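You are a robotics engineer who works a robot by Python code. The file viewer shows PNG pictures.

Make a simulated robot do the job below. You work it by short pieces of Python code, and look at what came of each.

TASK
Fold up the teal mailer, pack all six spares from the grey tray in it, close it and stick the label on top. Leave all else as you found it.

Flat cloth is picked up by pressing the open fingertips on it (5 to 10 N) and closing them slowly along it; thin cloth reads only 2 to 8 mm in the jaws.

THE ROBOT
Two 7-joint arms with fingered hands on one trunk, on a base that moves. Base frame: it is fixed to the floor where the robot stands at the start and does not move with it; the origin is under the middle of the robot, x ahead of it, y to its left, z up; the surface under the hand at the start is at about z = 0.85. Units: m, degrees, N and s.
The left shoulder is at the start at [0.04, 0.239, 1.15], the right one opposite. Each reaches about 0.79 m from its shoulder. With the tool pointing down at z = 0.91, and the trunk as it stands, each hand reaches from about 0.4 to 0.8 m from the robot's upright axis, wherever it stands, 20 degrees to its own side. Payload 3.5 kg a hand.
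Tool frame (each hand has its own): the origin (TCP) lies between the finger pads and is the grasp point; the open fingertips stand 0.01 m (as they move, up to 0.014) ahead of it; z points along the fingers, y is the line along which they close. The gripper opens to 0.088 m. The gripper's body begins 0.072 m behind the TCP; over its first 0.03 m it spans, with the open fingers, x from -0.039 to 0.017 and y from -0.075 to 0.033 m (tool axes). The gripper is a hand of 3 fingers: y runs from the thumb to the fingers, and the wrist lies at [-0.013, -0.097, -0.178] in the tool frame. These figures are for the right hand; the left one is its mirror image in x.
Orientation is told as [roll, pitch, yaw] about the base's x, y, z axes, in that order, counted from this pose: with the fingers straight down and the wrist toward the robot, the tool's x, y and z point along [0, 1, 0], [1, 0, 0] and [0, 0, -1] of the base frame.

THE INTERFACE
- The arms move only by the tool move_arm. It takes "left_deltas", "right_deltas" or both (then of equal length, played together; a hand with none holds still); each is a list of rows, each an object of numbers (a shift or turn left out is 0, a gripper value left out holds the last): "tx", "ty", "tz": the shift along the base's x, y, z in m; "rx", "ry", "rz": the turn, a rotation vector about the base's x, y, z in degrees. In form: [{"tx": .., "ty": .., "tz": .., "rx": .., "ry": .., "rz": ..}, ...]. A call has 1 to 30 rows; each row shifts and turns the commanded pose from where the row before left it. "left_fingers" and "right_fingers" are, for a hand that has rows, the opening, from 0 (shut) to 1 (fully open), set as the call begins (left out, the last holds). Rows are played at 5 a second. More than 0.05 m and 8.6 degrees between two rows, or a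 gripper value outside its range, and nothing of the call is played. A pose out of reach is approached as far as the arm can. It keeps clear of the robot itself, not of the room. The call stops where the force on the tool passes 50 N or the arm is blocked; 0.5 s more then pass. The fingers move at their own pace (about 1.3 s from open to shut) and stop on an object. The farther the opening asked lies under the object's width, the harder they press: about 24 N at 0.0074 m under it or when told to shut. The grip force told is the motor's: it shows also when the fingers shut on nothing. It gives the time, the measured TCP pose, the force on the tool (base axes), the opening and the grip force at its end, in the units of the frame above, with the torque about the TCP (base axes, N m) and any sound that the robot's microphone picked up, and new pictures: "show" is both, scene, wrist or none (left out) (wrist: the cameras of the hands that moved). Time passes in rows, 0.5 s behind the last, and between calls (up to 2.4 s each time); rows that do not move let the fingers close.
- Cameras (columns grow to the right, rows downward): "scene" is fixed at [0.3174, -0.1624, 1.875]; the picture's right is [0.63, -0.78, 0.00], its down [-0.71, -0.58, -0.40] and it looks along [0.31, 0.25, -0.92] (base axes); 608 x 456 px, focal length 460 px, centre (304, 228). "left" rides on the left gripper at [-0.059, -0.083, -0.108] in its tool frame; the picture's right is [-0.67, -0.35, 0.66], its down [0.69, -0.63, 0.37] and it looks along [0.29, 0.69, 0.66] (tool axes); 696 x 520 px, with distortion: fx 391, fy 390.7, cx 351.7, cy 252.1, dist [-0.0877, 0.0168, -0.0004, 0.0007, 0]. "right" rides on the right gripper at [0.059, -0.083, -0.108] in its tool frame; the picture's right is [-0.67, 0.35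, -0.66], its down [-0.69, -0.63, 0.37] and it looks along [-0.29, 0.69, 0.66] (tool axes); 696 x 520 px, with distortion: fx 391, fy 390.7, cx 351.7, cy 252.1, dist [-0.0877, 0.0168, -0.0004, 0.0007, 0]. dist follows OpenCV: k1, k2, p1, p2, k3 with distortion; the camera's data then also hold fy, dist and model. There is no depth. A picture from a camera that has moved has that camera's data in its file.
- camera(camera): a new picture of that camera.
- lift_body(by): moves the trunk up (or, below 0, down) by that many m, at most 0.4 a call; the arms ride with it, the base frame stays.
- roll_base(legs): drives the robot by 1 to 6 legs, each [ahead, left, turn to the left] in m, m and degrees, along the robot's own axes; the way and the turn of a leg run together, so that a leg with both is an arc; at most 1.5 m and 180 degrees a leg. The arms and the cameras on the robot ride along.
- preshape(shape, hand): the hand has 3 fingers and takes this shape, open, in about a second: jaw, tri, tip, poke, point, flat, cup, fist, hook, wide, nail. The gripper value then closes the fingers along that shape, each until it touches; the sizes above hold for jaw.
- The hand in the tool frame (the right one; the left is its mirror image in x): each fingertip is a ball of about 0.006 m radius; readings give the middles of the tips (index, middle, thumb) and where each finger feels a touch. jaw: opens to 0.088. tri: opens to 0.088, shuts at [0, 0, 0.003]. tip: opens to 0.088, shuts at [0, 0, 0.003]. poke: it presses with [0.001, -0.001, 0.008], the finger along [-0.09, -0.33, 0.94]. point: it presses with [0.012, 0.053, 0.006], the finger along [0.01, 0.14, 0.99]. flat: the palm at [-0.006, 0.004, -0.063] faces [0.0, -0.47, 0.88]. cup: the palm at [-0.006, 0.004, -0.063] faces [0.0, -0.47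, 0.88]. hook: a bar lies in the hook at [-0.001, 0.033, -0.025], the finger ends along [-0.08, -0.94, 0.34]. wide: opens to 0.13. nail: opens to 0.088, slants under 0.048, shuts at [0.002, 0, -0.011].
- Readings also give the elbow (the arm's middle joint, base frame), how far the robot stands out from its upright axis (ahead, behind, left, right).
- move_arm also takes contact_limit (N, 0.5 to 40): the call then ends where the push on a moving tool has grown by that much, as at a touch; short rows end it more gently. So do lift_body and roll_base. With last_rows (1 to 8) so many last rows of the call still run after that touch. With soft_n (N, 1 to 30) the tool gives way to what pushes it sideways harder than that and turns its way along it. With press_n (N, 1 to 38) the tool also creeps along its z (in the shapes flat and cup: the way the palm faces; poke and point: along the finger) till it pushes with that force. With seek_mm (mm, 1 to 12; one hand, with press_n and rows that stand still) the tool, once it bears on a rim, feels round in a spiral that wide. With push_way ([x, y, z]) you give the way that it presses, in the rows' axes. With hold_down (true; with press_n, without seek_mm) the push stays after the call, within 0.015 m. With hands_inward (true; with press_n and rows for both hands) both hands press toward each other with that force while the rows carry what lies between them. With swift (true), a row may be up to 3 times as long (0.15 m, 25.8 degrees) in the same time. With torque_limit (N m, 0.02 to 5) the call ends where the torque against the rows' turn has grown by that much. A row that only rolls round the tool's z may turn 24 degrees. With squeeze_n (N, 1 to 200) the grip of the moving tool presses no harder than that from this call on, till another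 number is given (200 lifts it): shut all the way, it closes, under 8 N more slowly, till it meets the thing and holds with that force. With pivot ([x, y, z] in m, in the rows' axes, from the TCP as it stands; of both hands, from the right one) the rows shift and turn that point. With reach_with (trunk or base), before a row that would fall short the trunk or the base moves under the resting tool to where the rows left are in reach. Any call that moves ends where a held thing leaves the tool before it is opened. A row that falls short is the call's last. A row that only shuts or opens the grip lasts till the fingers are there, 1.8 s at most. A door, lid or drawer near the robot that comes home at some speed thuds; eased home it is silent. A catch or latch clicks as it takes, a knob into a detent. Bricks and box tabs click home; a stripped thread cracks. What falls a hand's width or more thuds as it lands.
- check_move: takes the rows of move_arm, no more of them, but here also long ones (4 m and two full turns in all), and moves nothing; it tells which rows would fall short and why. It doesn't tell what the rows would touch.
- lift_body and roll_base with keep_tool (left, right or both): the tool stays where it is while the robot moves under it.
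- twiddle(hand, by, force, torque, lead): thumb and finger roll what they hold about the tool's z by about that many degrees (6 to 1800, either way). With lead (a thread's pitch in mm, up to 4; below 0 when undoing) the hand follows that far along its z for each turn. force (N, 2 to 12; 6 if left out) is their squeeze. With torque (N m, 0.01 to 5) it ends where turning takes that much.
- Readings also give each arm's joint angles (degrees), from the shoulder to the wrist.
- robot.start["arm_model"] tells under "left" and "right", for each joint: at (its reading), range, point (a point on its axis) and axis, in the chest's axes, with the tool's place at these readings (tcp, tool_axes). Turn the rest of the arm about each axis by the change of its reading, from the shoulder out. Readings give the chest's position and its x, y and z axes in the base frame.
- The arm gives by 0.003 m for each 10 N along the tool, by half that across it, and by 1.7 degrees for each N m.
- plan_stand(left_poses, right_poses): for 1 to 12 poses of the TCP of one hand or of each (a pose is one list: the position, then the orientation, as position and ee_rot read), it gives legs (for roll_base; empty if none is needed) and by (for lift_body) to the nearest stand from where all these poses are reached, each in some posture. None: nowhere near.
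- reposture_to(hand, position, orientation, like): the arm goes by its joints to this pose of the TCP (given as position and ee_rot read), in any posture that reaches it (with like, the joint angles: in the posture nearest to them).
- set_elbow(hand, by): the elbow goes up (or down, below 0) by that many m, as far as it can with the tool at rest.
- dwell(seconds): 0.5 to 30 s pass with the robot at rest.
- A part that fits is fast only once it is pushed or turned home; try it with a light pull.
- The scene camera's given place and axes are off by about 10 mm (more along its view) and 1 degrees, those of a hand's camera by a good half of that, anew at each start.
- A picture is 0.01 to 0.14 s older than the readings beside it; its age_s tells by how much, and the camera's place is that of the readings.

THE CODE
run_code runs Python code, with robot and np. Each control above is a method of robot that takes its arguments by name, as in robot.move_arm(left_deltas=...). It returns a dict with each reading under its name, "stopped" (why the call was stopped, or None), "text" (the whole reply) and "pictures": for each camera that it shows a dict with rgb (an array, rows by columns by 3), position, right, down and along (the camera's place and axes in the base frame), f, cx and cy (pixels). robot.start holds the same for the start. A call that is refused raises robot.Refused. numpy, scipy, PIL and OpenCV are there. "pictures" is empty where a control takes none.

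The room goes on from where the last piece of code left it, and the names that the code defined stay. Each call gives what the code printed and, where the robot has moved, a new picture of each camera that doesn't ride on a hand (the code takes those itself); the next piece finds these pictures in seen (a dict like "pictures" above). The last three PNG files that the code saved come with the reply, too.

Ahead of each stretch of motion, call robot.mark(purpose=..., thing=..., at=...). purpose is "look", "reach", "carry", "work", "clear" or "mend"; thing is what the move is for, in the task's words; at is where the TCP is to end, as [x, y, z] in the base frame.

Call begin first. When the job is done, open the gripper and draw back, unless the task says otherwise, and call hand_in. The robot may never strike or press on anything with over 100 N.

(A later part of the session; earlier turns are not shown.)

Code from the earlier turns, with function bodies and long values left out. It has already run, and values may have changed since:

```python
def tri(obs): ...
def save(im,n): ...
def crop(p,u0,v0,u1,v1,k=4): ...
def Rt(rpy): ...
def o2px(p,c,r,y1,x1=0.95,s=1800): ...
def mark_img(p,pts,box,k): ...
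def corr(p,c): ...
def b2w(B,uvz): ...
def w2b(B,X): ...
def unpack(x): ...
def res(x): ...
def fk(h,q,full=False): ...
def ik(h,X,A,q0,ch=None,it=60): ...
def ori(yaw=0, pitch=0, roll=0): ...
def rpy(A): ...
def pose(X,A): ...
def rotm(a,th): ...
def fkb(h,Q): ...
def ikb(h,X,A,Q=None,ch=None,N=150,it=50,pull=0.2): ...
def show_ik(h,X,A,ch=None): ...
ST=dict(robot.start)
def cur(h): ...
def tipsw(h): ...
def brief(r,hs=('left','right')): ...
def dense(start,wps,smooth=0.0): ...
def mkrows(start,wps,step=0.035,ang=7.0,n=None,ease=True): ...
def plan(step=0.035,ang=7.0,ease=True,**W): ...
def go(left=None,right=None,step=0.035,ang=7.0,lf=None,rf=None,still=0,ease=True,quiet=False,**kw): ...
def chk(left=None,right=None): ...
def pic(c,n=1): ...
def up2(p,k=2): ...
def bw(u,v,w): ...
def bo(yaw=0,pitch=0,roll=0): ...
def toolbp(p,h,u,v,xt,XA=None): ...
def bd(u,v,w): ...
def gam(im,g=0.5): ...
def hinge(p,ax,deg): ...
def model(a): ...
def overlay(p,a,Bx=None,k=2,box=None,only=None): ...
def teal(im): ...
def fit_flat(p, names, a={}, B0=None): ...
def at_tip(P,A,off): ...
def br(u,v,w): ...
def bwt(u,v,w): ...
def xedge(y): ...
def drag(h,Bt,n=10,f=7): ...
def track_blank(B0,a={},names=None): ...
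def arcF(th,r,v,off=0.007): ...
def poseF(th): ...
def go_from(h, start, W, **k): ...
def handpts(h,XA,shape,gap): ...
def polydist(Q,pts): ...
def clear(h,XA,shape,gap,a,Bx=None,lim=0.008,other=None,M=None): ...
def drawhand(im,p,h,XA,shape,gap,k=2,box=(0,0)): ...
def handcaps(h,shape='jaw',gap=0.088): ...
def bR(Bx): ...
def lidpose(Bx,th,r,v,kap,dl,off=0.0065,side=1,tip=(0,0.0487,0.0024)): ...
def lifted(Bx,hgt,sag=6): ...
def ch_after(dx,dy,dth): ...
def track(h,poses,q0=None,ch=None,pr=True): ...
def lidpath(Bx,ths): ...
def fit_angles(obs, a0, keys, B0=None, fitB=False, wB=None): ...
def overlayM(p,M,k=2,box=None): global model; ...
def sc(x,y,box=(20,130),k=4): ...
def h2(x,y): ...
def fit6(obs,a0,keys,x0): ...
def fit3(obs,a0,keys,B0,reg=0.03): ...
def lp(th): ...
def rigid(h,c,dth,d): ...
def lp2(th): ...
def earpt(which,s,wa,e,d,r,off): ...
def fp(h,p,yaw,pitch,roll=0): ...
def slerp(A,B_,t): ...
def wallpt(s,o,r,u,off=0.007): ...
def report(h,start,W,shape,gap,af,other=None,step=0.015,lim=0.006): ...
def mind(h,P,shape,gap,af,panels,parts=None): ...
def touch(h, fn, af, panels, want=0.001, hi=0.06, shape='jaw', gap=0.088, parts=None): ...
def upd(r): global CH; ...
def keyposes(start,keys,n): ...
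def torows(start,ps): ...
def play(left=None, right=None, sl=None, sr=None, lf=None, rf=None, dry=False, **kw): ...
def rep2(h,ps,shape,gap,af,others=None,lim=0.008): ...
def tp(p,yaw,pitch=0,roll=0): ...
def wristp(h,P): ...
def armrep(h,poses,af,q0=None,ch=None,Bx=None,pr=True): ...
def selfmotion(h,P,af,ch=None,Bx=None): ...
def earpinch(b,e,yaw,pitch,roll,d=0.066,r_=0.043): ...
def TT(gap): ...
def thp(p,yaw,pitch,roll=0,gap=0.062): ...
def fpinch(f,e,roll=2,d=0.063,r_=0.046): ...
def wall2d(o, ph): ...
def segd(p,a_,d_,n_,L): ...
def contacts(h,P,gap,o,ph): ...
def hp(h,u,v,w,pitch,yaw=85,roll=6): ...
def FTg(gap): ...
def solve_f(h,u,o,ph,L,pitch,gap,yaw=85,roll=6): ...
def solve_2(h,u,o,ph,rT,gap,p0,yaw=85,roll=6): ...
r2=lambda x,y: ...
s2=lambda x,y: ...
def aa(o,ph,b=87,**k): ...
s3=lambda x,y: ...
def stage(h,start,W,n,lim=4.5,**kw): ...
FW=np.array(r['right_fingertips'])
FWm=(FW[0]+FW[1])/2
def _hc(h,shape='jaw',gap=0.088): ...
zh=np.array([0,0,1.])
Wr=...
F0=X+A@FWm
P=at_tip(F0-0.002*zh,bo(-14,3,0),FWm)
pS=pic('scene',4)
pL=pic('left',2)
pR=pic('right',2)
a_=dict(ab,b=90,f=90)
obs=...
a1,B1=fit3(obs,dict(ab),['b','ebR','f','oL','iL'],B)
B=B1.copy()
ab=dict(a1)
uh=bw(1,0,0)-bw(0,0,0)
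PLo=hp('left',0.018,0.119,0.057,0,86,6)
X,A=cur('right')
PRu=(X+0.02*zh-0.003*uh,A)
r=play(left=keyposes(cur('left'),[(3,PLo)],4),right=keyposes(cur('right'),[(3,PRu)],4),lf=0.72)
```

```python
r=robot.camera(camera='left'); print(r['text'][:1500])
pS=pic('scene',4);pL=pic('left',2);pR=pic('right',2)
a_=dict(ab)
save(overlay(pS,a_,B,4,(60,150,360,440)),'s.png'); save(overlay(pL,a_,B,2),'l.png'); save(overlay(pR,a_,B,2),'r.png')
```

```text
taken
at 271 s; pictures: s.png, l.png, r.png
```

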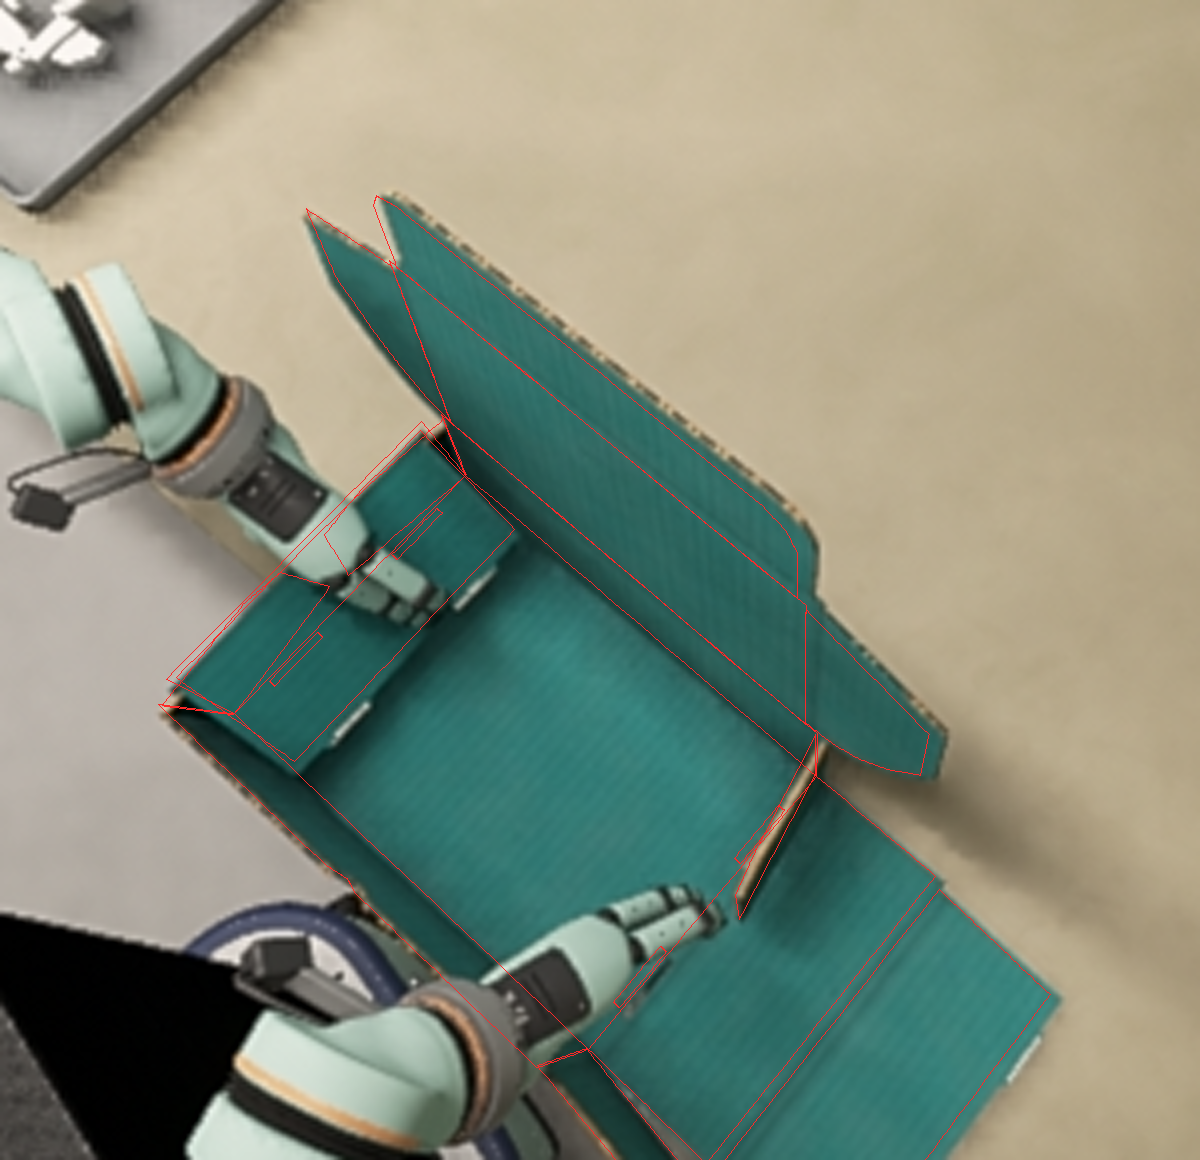

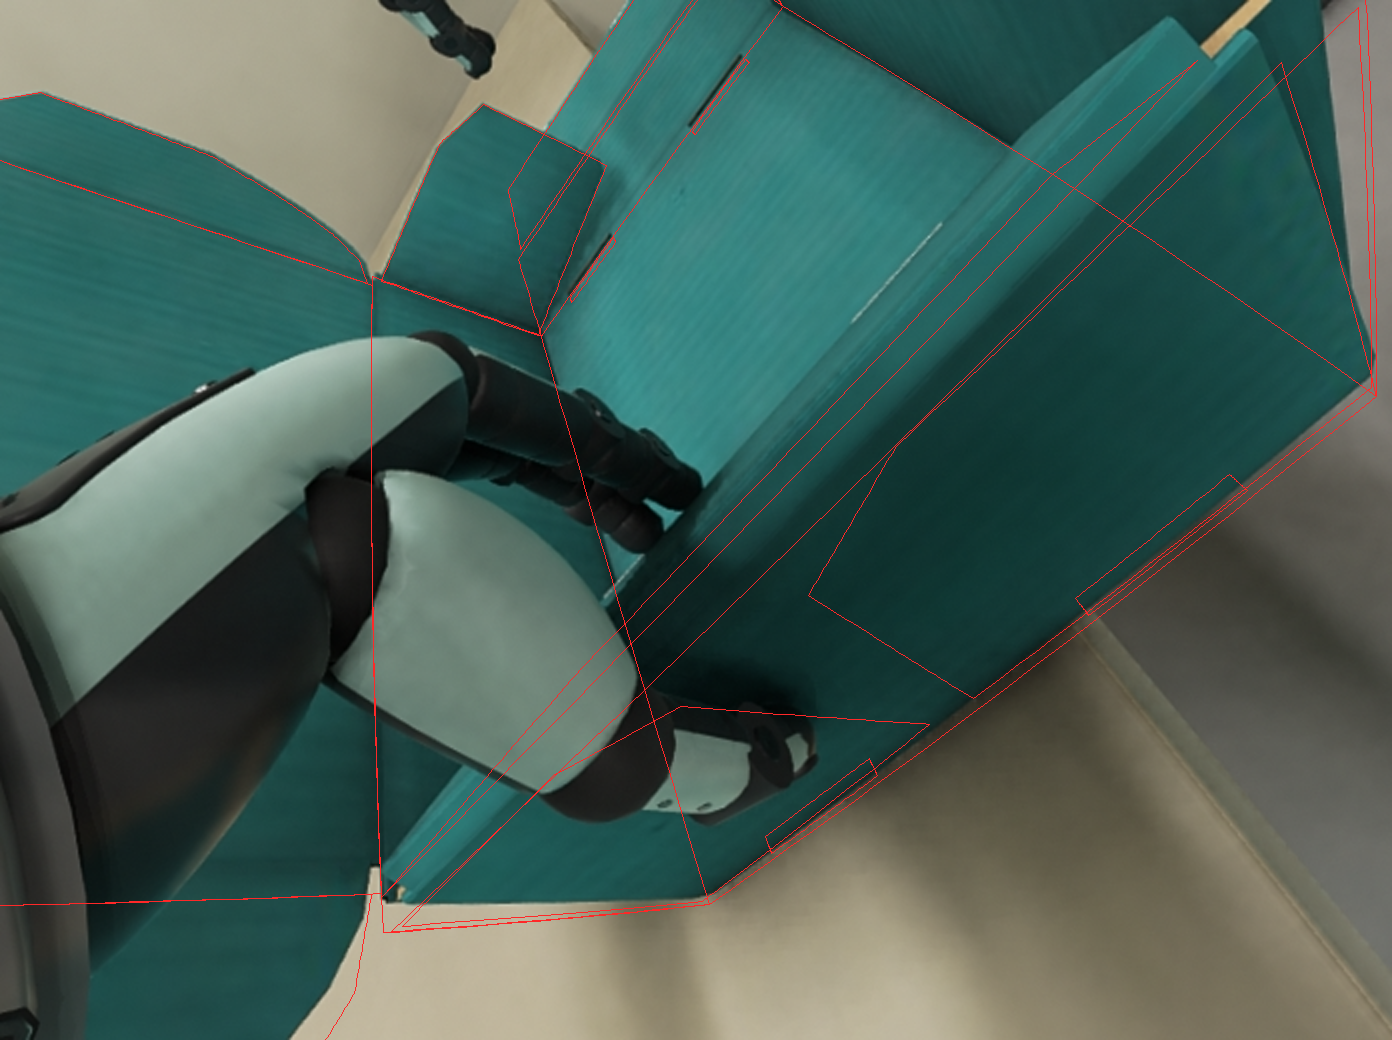

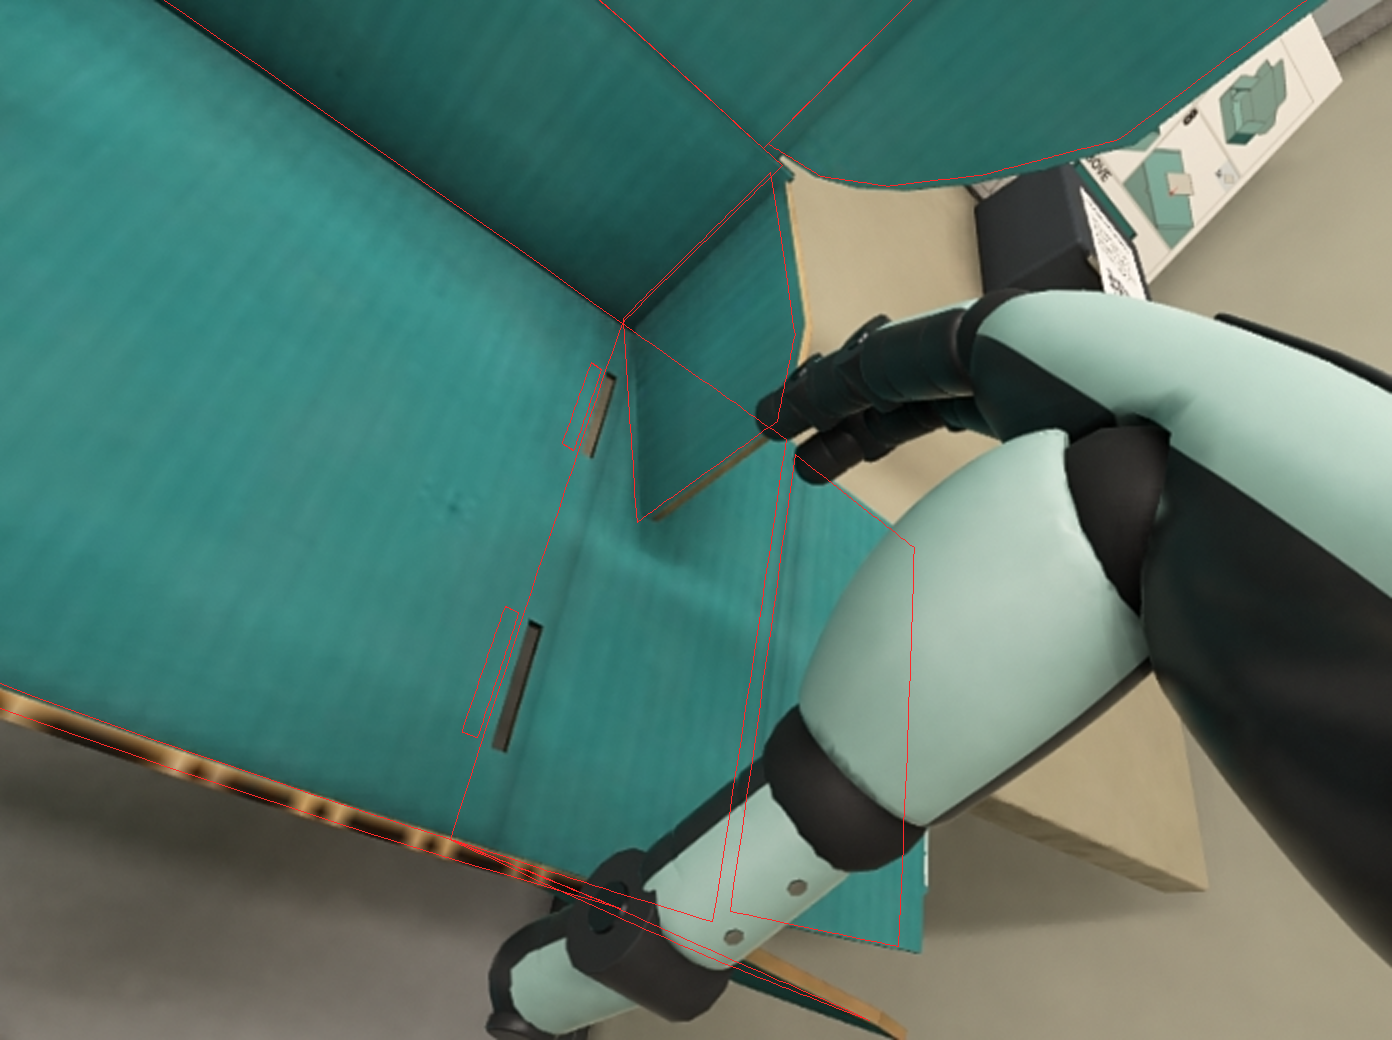

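```python
r=upd(robot.dwell(seconds=0.5)); brief(r); print(r['left_fingertips'],r['left_wrist_torque'],r['right_fingertips'])
```

```text
t 271.3 stopped: None
  left [0.3055, 0.2664, 0.9048] [5.9, 0.2, -86.7] F [0.1, -0.1, 1.6] gap 0.0552 grip 0.2 q [54, 53, -45, 114, 96, -76, 5]
  right [0.2285, 0.0077, 0.941] [0.1, 2.5, -17.0] F [-0.4, -0.6, -0.6] gap 0.1087 grip 0.1 q [74, 67, -68, 137, 83, -106, 128]
  | left_mean force: [-0.4, 0.15, 1.37]
  | left_touch: [[-0.0042, 0.0426, 0.0063], [0.0087, 0.0405, 0.0064], [-0.0009, -0.0154, 0.002]]
  | right_mean force: [0.05, 0.29, -0.04]
[[-0.0039, 0.0455, 0.0022], [0.0095, 0.0445, 0.0031], [0.0002, -0.0224, 0.0021]] [-0.03, -0.02, -0.01] [[0.005, 0.0607, -0.0038], [-0.0084, 0.06, -0.0035], [-0.0007, -0.0615, -0.0053]]
at 271 s; pictures: scene
```

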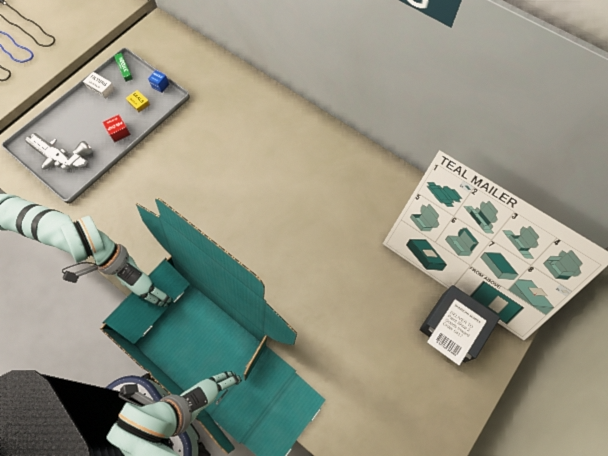

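```python
obs=[(pL,'oL',3,h2(709,895)),(pL,'oL',0,h2(1371,378)),(pL,'oL',2,h2(405,902)),(pL,'oL',1,h2(1252,30)),(pL,'ebR',2,h2(484,104)),(pL,'ebR',3,h2(437,148)),(pS,'front',5,s3(163,712)),(pS,'iR',2,s3(1061,998)),(pS,'back',1,s3(826,743)),(pS,'back',2,s3(445,421)),(pS,'dL',5,s3(305,212)),(pS,'iL',1,s3(300,772)),(pS,'iL',2,s3(518,540)),(pR,'base',1,h2(636,330)),(pR,'ebR',1,h2(655,518)),(pR,'ebR',3,h2(806,328))]
a1,B1=fit3(obs,dict(ab),['b','ebR','f','oL','iL'],B); B=B1.copy(); ab=dict(a1)
e3,res=tri([(pR,*h2(806,328)),(pL,*h2(437,148))]); print(e3,res,w2b(B,e3),model(ab)['ebR'][2:4])
ed=b2w(B,model(ab)['ebR'][3])-b2w(B,model(ab)['ebR'][2]); print(ed)
E=e3-ed*0.12+[-0.0015,0,0.0015]
Ah=bo(-9,6,0); Ph=at_tip(E+[0,0.001,0.006+0.009],Ah,FW[0]); print(w2b(B,Ph[0]),'thumb',w2b(B,Ph[0]+Ah@FW[2]))
X,A=cur('right'); Wr=[(X+0.008*zh+0.004*uh,slerp(A,Ah,0.3)),Ph]
report('right',cur('right'),Wr,'wide',0.128,ab,lim=0.012)
robot.mark(purpose='mend',thing='teal mailer front wall and right back ear',at=Ph[0].tolist())
r=play(left=[cur('left')],right=keyposes(cur('right'),[(1,Wr[0]),(3,Ph)],4),rf=1.0,lf=0.8); Rcmd=Ph; print(r['left_fingertips'],r['right_fingertips'])
pS=pic('scene',4);pL=pic('left',2);pR=pic('right',2)
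save(crop(pS,200,320,290,410,12),'s.png'); save(crop(pL,150,0,350,150,6),'l.png'); save(crop(pR,300,80,500,280,6),'r.png')
```

```text
[0.2866 0.1412] 0.07 {'f': 81.3, 'b': 81.8, 'l': -0.3, 'efL': 86.2, 'efR': -6.8, 'ebL': 87.7, 'oL': 88.1, 'sL': 60, 'iL': 72.4, 'ebR': 76.2, 'dL': -2.1, 'oR': 0} res [0.9 1.1 1.7 0.5 0.6 1.  0.2 1.1 1.9 0.5 0.9 0.2 0.8 1.1 1.  1.4]
[ 0.32895588 -0.01192024  0.93394544] [np.float64(0.0008239795060201301), np.float64(0.0008239795060202101)] [ 0.042201   -0.15322101  0.93394544] [[ 0.01664631 -0.15875241  0.9265003 ]
 [ 0.03939028 -0.15350467  0.93453853]]
[0.02273765 0.00527505 0.00803823]
[-0.0320424  -0.14672068  0.94538713] thumb [-0.09968681 -0.13580437  0.9650571 ]
  rows 3 {'itip/ebR': (8, 2)}
left rows 4 max step 0.0 0.0
right rows 4 max step 0.013 3.1
t 273.4 stopped: None
  left [0.3054, 0.266, 0.9049] [5.9, 0.2, -86.7] F [-0.3, -1.4, 1.5] gap 0.0744 grip 0.1 q [54, 53, -45, 114, 96, -76, 5]
  right [0.2546, -0.0065, 0.9435] [-0.3, 5.9, -8.9] F [0.8, 0.3, -0.1] gap 0.1289 grip 0.1 q [73, 69, -64, 129, 85, -96, 106]
  | left_touch: [[-0.0047, 0.0413, 0.0083], [0.01, 0.0403, 0.0069], -]
  | left joints allow a turn about the tool's z of: [250.0, -90.0]
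  | right joints allow a turn about the tool's z of: [50.0, -130.0]
   miss left [-0.1 -0.4  0.1] 0.0
   miss right [-0.1 -1.  -1.9] 0.3
[[-0.0057, 0.0438, 0.0042], [0.0103, 0.0429, 0.0032], [0.0, -0.0412, 0.0032]] [[0.0054, 0.0714, -0.0119], [-0.009, 0.071, -0.0111], [-0.0002, -0.0705, -0.0124]]
at 273 s; pictures: scene, s.png, l.png, r.png
```

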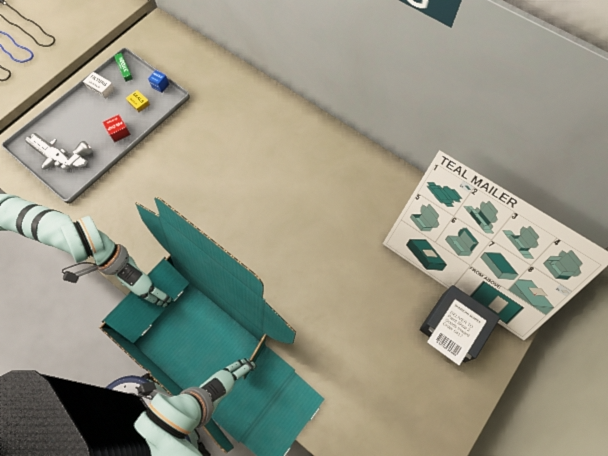

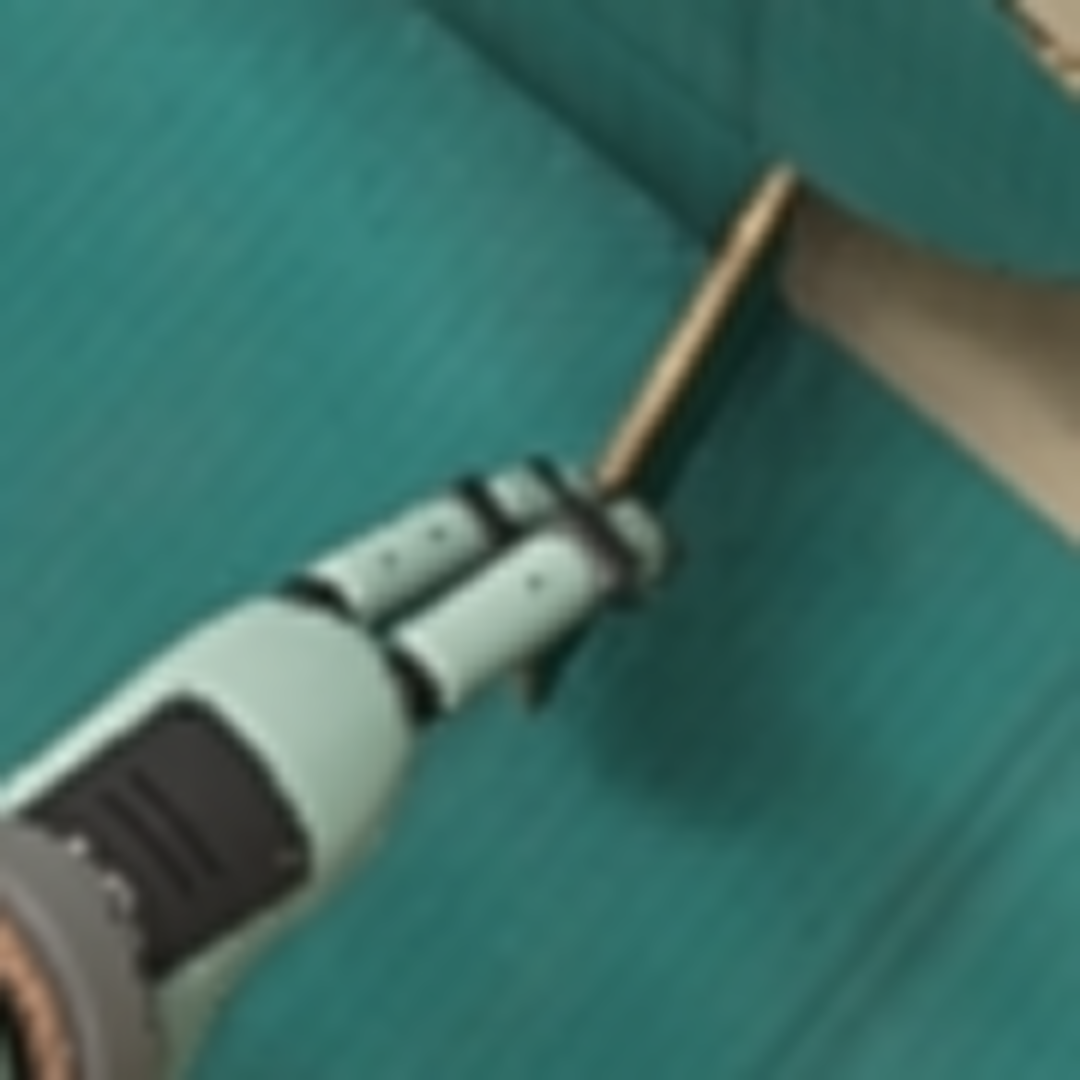

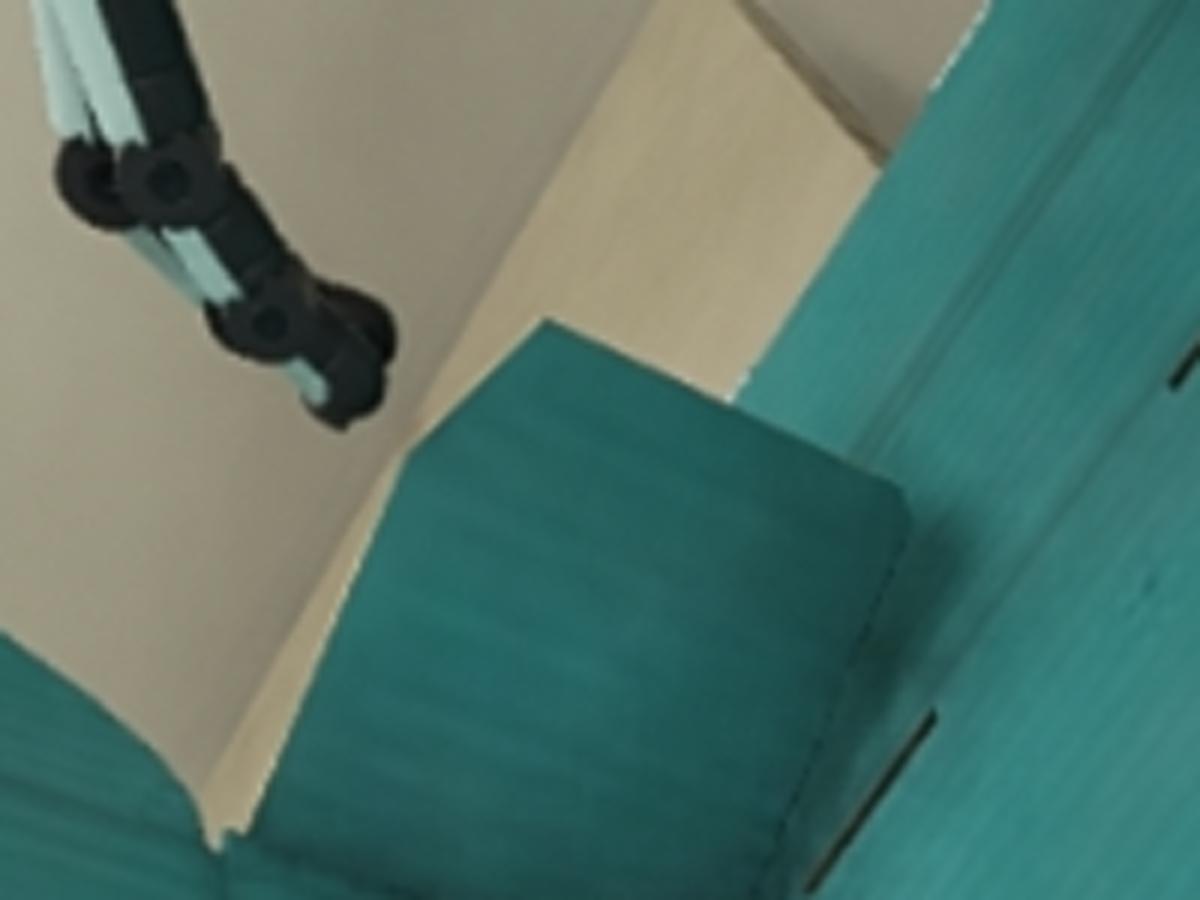

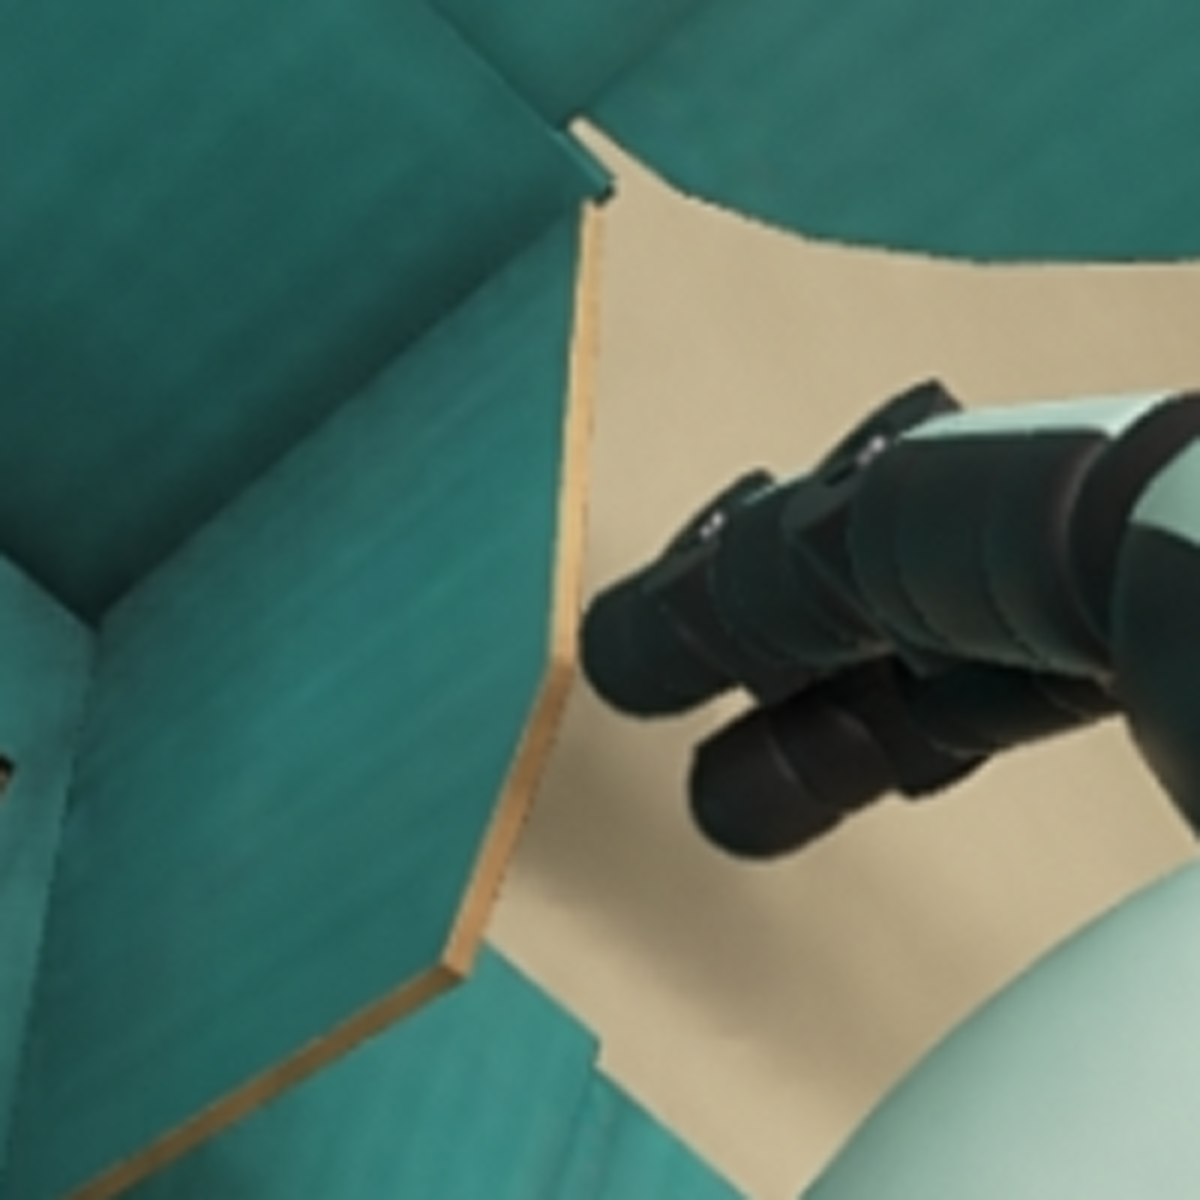

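```python
cR=lambda x,y:sc(x,y,(300,80),6); cL=lambda x,y:sc(x,y,(150,0),6)
ti=tri([(pR,*cR(646,652)),(pL,*cL(345,385))]); e3=tri([(pR,*cR(563,657)),(pL,*cL(408,455))]); e2=tri([(pR,*cR(457,970)),(pL,*cL(546,318))])
print(ti,e3,e2,tipsw('right'))
d=(e3[0]-e2[0]); t=(ti[0][0]-e2[0][0])/d[0]; Ee=e2[0]+t*d; print(t,(Ee-ti[0])*1000)
```

```text
(array([ 0.32604788, -0.01069143,  0.94559218]), [np.float64(0.000839745474937782), np.float64(0.0008397454749379135)]) (array([ 0.33038708, -0.00983348,  0.93456465]), [np.float64(0.0017479050060630631), np.float64(0.0017479050060631618)]) (array([ 0.30425117, -0.01584226,  0.92617526]), [np.float64(0.0012076359893914974), np.float64(0.00120763598939148)]) [[ 0.32681735 -0.01228013  0.94796929]
 [ 0.32412223 -0.02643762  0.94728965]
 [ 0.18655626  0.00401865  0.96308206]]
0.8339754756071561 [  0.          -0.13965827 -12.42037646]
at 273 s; pictures: none, as the robot has not moved
```

```python
uh=bw(1,0,0)-bw(0,0,0); vh=bw(0,1,0)-bw(0,0,0)
FW=np.array(r['right_fingertips']); X,A=cur('right'); F0=X+A@FW[0]+0.0005*vh
Wr=[at_tip(F0-0.0065*zh,bo(-9,6,0),FW[0]),at_tip(F0-0.0065*uh-0.0125*zh,bo(-9,5,0),FW[0]),at_tip(F0-0.014*uh-0.0195*zh,bo(-9,2.5,0),FW[0])]
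for P in Wr: print(w2b(B,P[0]+P[1]@FW[2]).round(4),w2b(B,P[0]+P[1]@FW[0]).round(4))
robot.mark(purpose='work',thing='teal mailer right back ear',at=Wr[-1][0].tolist())
r=play(right=keyposes(cur('right'),[(2,Wr[0]),(4,Wr[1]),(7,Wr[2])],9)); print(r['right_fingertips'],r['left_force'],r['right_wrist_torque'])
pS=pic('scene',4);pL=pic('left',2);pR=pic('right',2)
a_=dict(ab,b=90)
save(overlay(pS,a_,B,4,(60,150,360,440)),'s.png'); save(overlay(pL,a_,B,2),'l.png'); save(overlay(pR,a_,B+[0,-0.003,0],2),'r.png')
```

```text
[-0.1001 -0.1365  0.9568] [ 0.0401 -0.1531  0.9415]
[-0.1069 -0.1365  0.9483] [ 0.0336 -0.1531  0.9355]
[-0.1148 -0.1364  0.9352] [ 0.0261 -0.1531  0.9285]
right rows 9 max step 0.005 0.8
t 275.4 stopped: None
  right [0.2404, -0.0053, 0.9219] [0.5, 2.4, -8.8] F [-0.1, -1.2, 2.3] gap 0.1298 grip 0.1 q [68, 69, -65, 134, 75, -95, 110]
  | left_mean force: [-0.04, -1.09, 0.48]
  | left_touch: [[-0.0048, 0.0403, 0.007], [0.0085, 0.038, 0.007], -]
  | right_mean force: [-0.5, 0.1, 2.22]
  | right_touch: [[0.0064, 0.0769, -0.0095], -, -]
  | right joints allow a turn about the tool's z of: [40.0, -150.0]
   miss right [-0.6  0.7  2.2] 0.5
[[0.0045, 0.0696, -0.0124], [-0.009, 0.071, -0.0111], [-0.0002, -0.0705, -0.0124]] [0.6, -0.8, 1.2] [0.03, -0.16, -0.01]
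at 275 s; pictures: scene, s.png, l.png, r.png
```

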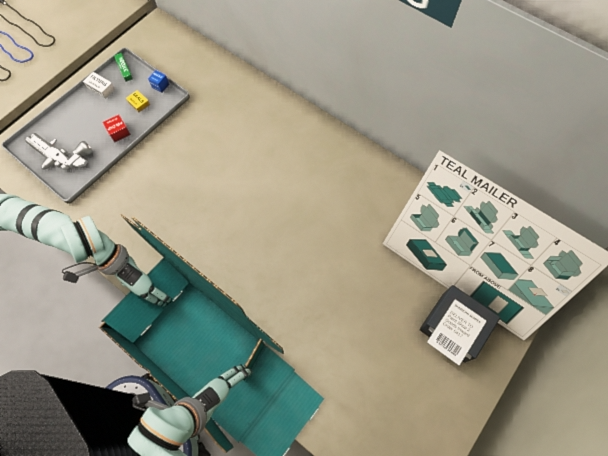

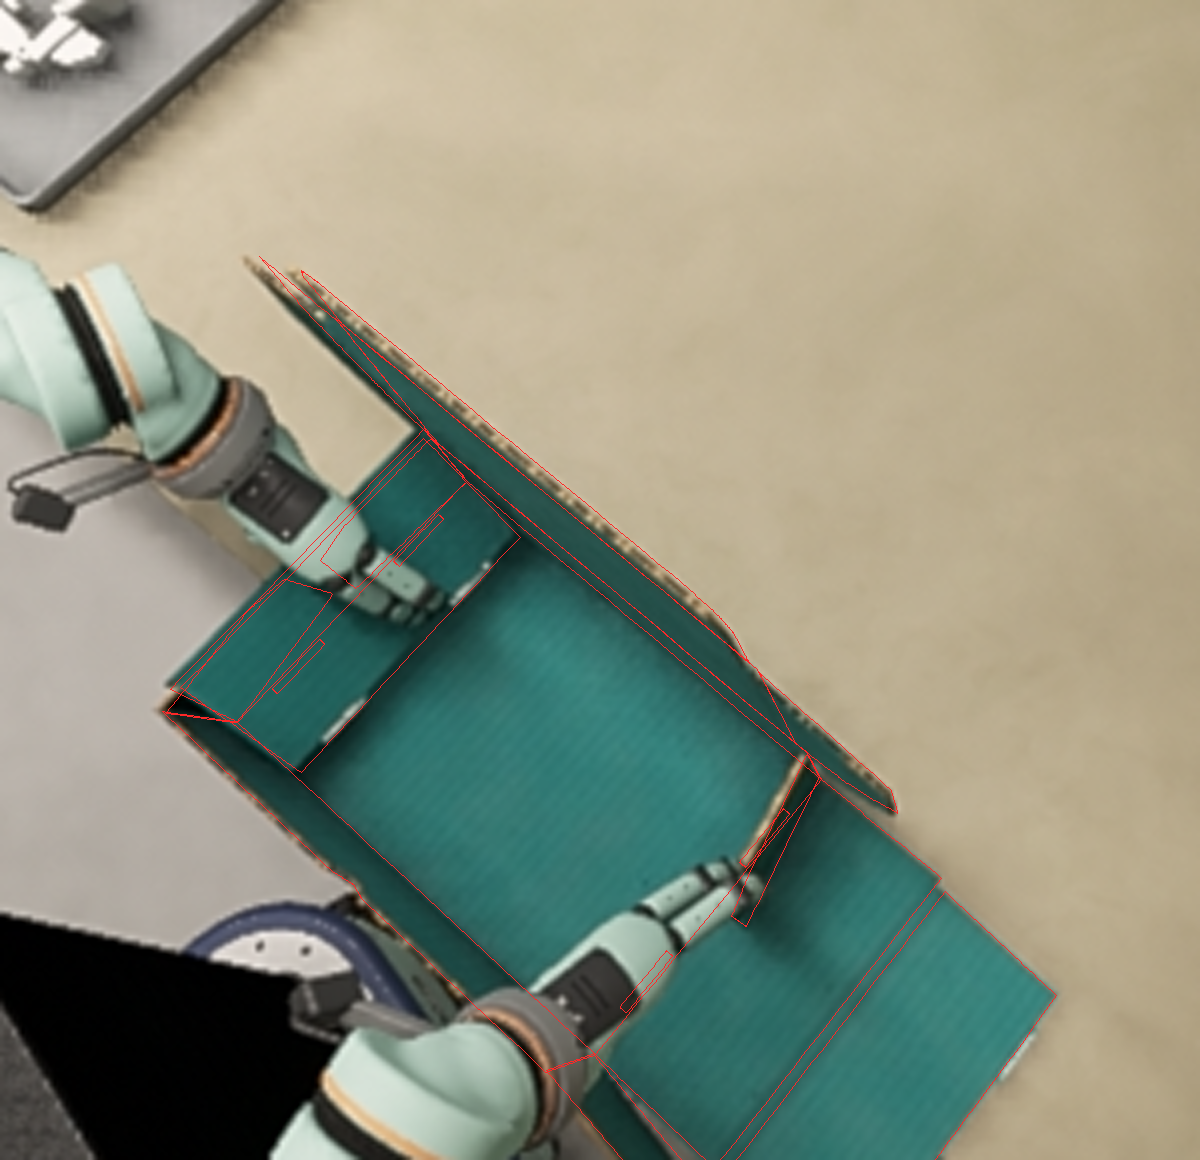

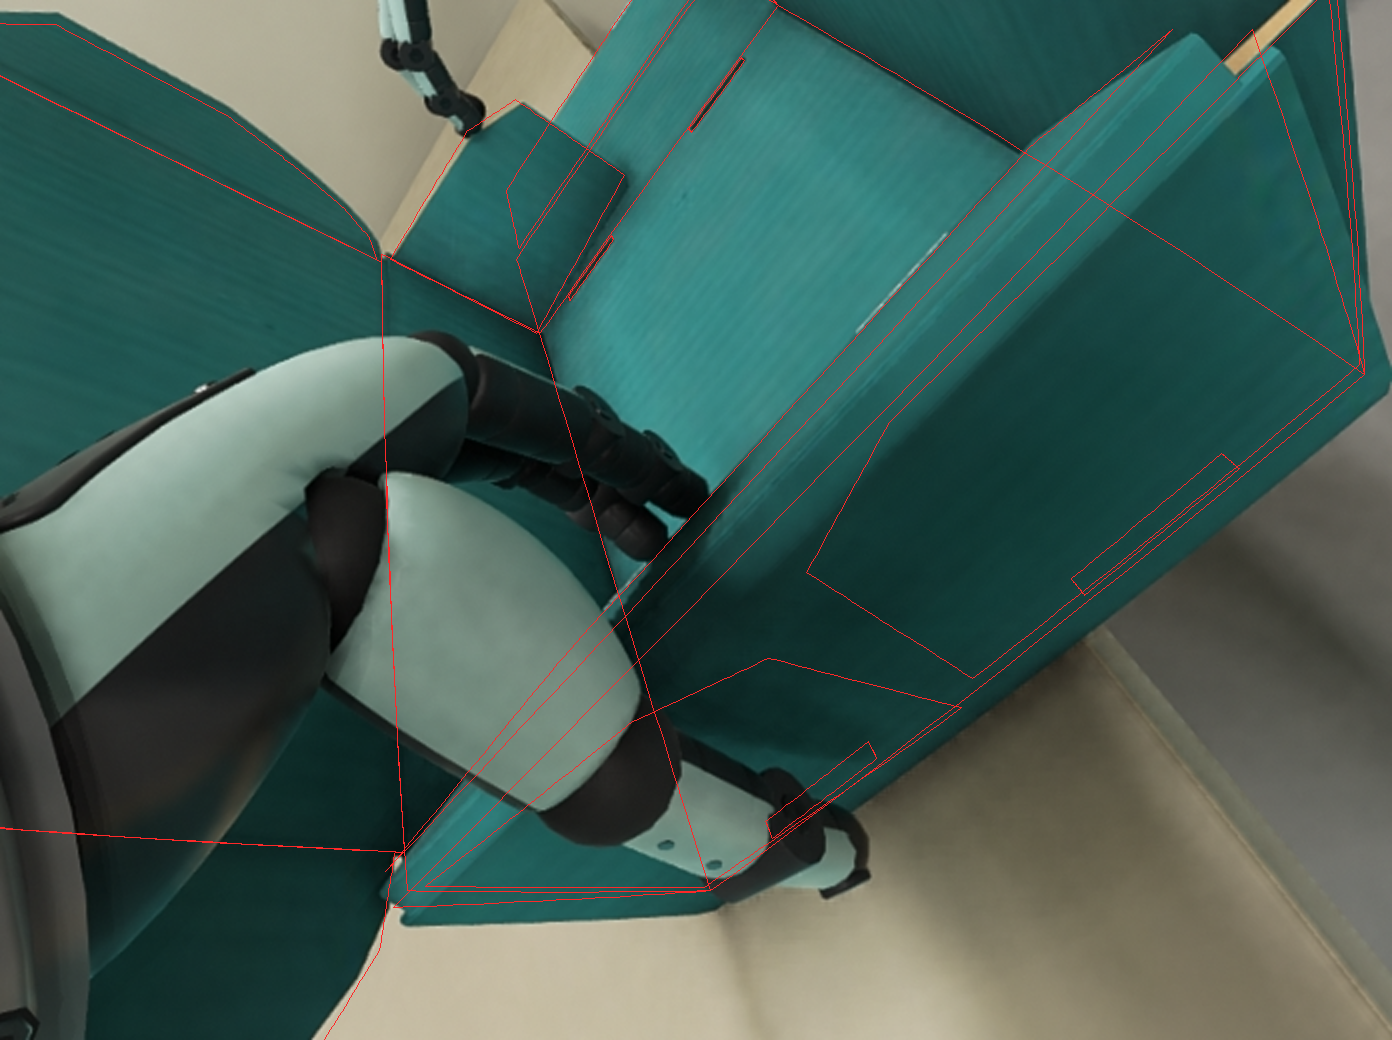

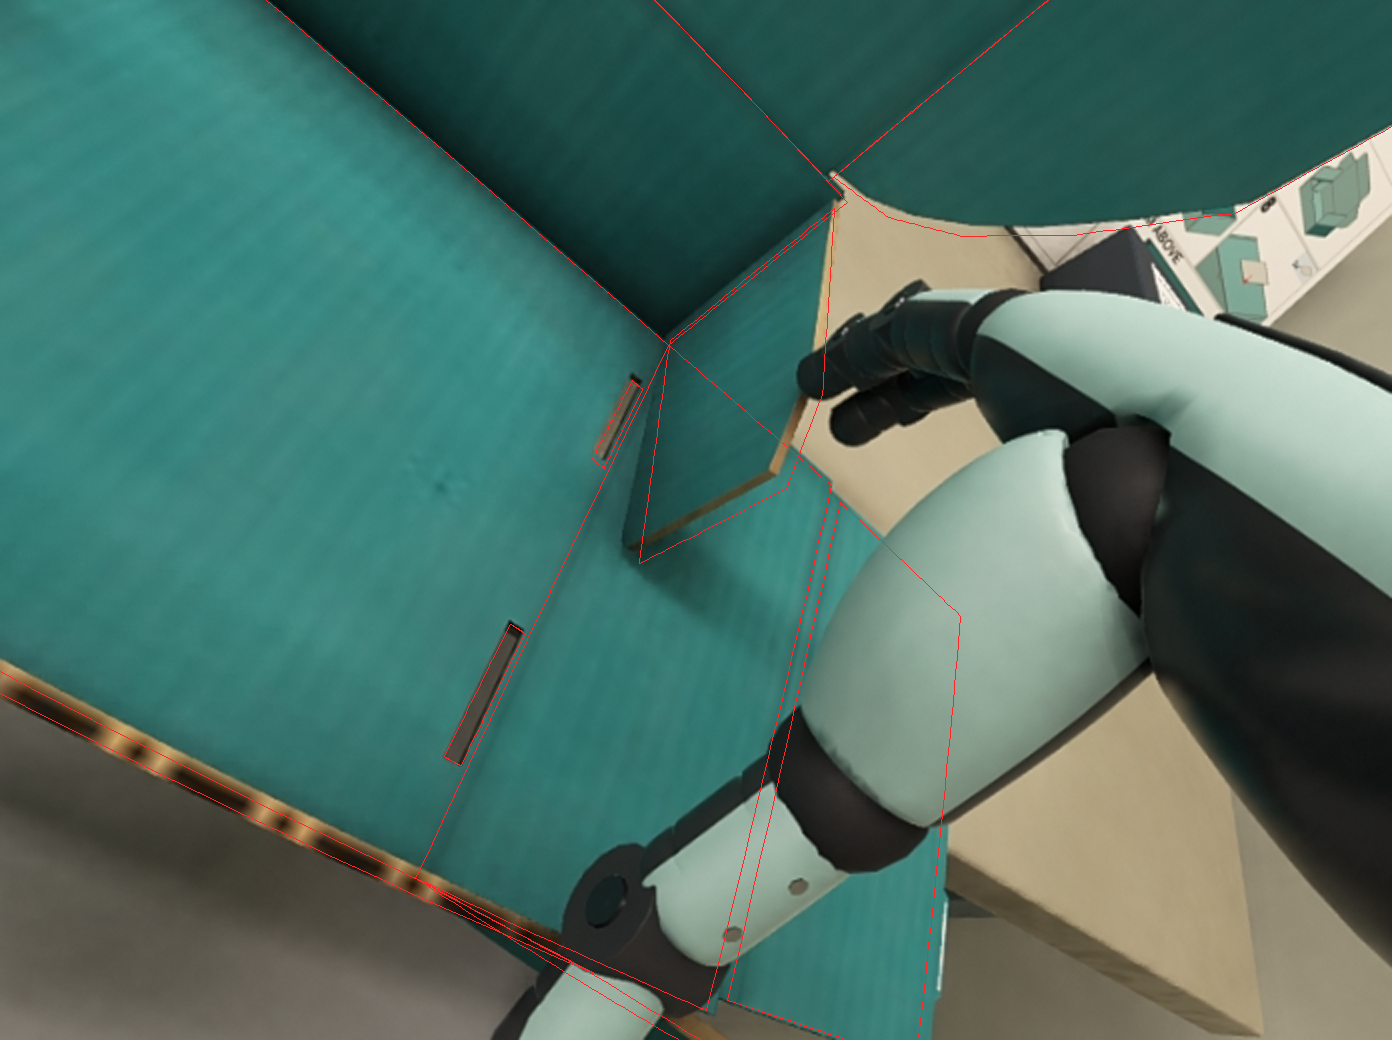

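```python
def idxw(g): return np.array([0.0052,np.interp(g,[0.1087,0.13],[0.0607,0.0714]),np.interp(g,[0.1087,0.119,0.13],[-0.0038,-0.0072,-0.0119])])
Rcmd=Wr[2]; F1=Rcmd[0]+Rcmd[1]@FW[0]
P1=at_tip(F1-0.0015*zh,bo(-9,-0.5,0),idxw(0.121)); P2=at_tip(F1-0.002*zh,bo(-9,-2.5,0),idxw(0.112))
robot.mark(purpose='work',thing='teal mailer front wall',at=P2[0].tolist())
r=play(right=[P1]*3,sr=Rcmd,rf=0.93); Rcmd=P1; print(r['right_fingertips'],r['left_force'],r['right_wrist_torque'])
if r['right_touch'] is not None and np.linalg.norm(r['right_force'])<12 and isinstance(r['right_touch'],(list,str)):
    print(r['right_touch'])
pS=pic('scene',4);pL=pic('left',2);pR=pic('right',2)
a_=dict(ab,b=90)
save(overlay(pS,a_,B,4,(60,150,360,440)),'s.png'); save(overlay(pR,a_,B+[0,-0.003,0],2),'r.png')
```

```text
right rows 3 max step 0.005 3.0
t 276.3 stopped: None
  right [0.2447, -0.0029, 0.9204] [0.2, -0.2, -8.8] F [-0.5, 0.4, 6.8] gap 0.1265 grip 5.1 q [67, 69, -65, 134, 71, -95, 111]
  | left_mean force: [0.2, 0.0, 1.34]
  | left_touch: [[-0.0059, 0.0387, 0.0076], [0.0087, 0.0377, 0.0079], -]
  | right_mean force: [-1.51, 0.04, 5.81]
  | right_touch: [[0.005, 0.0727, -0.0062], -, [-0.0007, -0.059, -0.013]]
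  | right joints allow a turn about the tool's z of: [40.0, -170.0]
   miss right [-1.3  3.7  2.1] 0.4
[[0.0051, 0.0674, -0.0096], [-0.0092, 0.0679, -0.0084], [-0.0004, -0.0695, -0.011]] [0.3, -0.3, 0.7] [-0.01, 0.05, -0.03]
[[0.005, 0.0727, -0.0062], None, [-0.0007, -0.059, -0.013]]
at 276 s; pictures: scene, s.png, r.png
```

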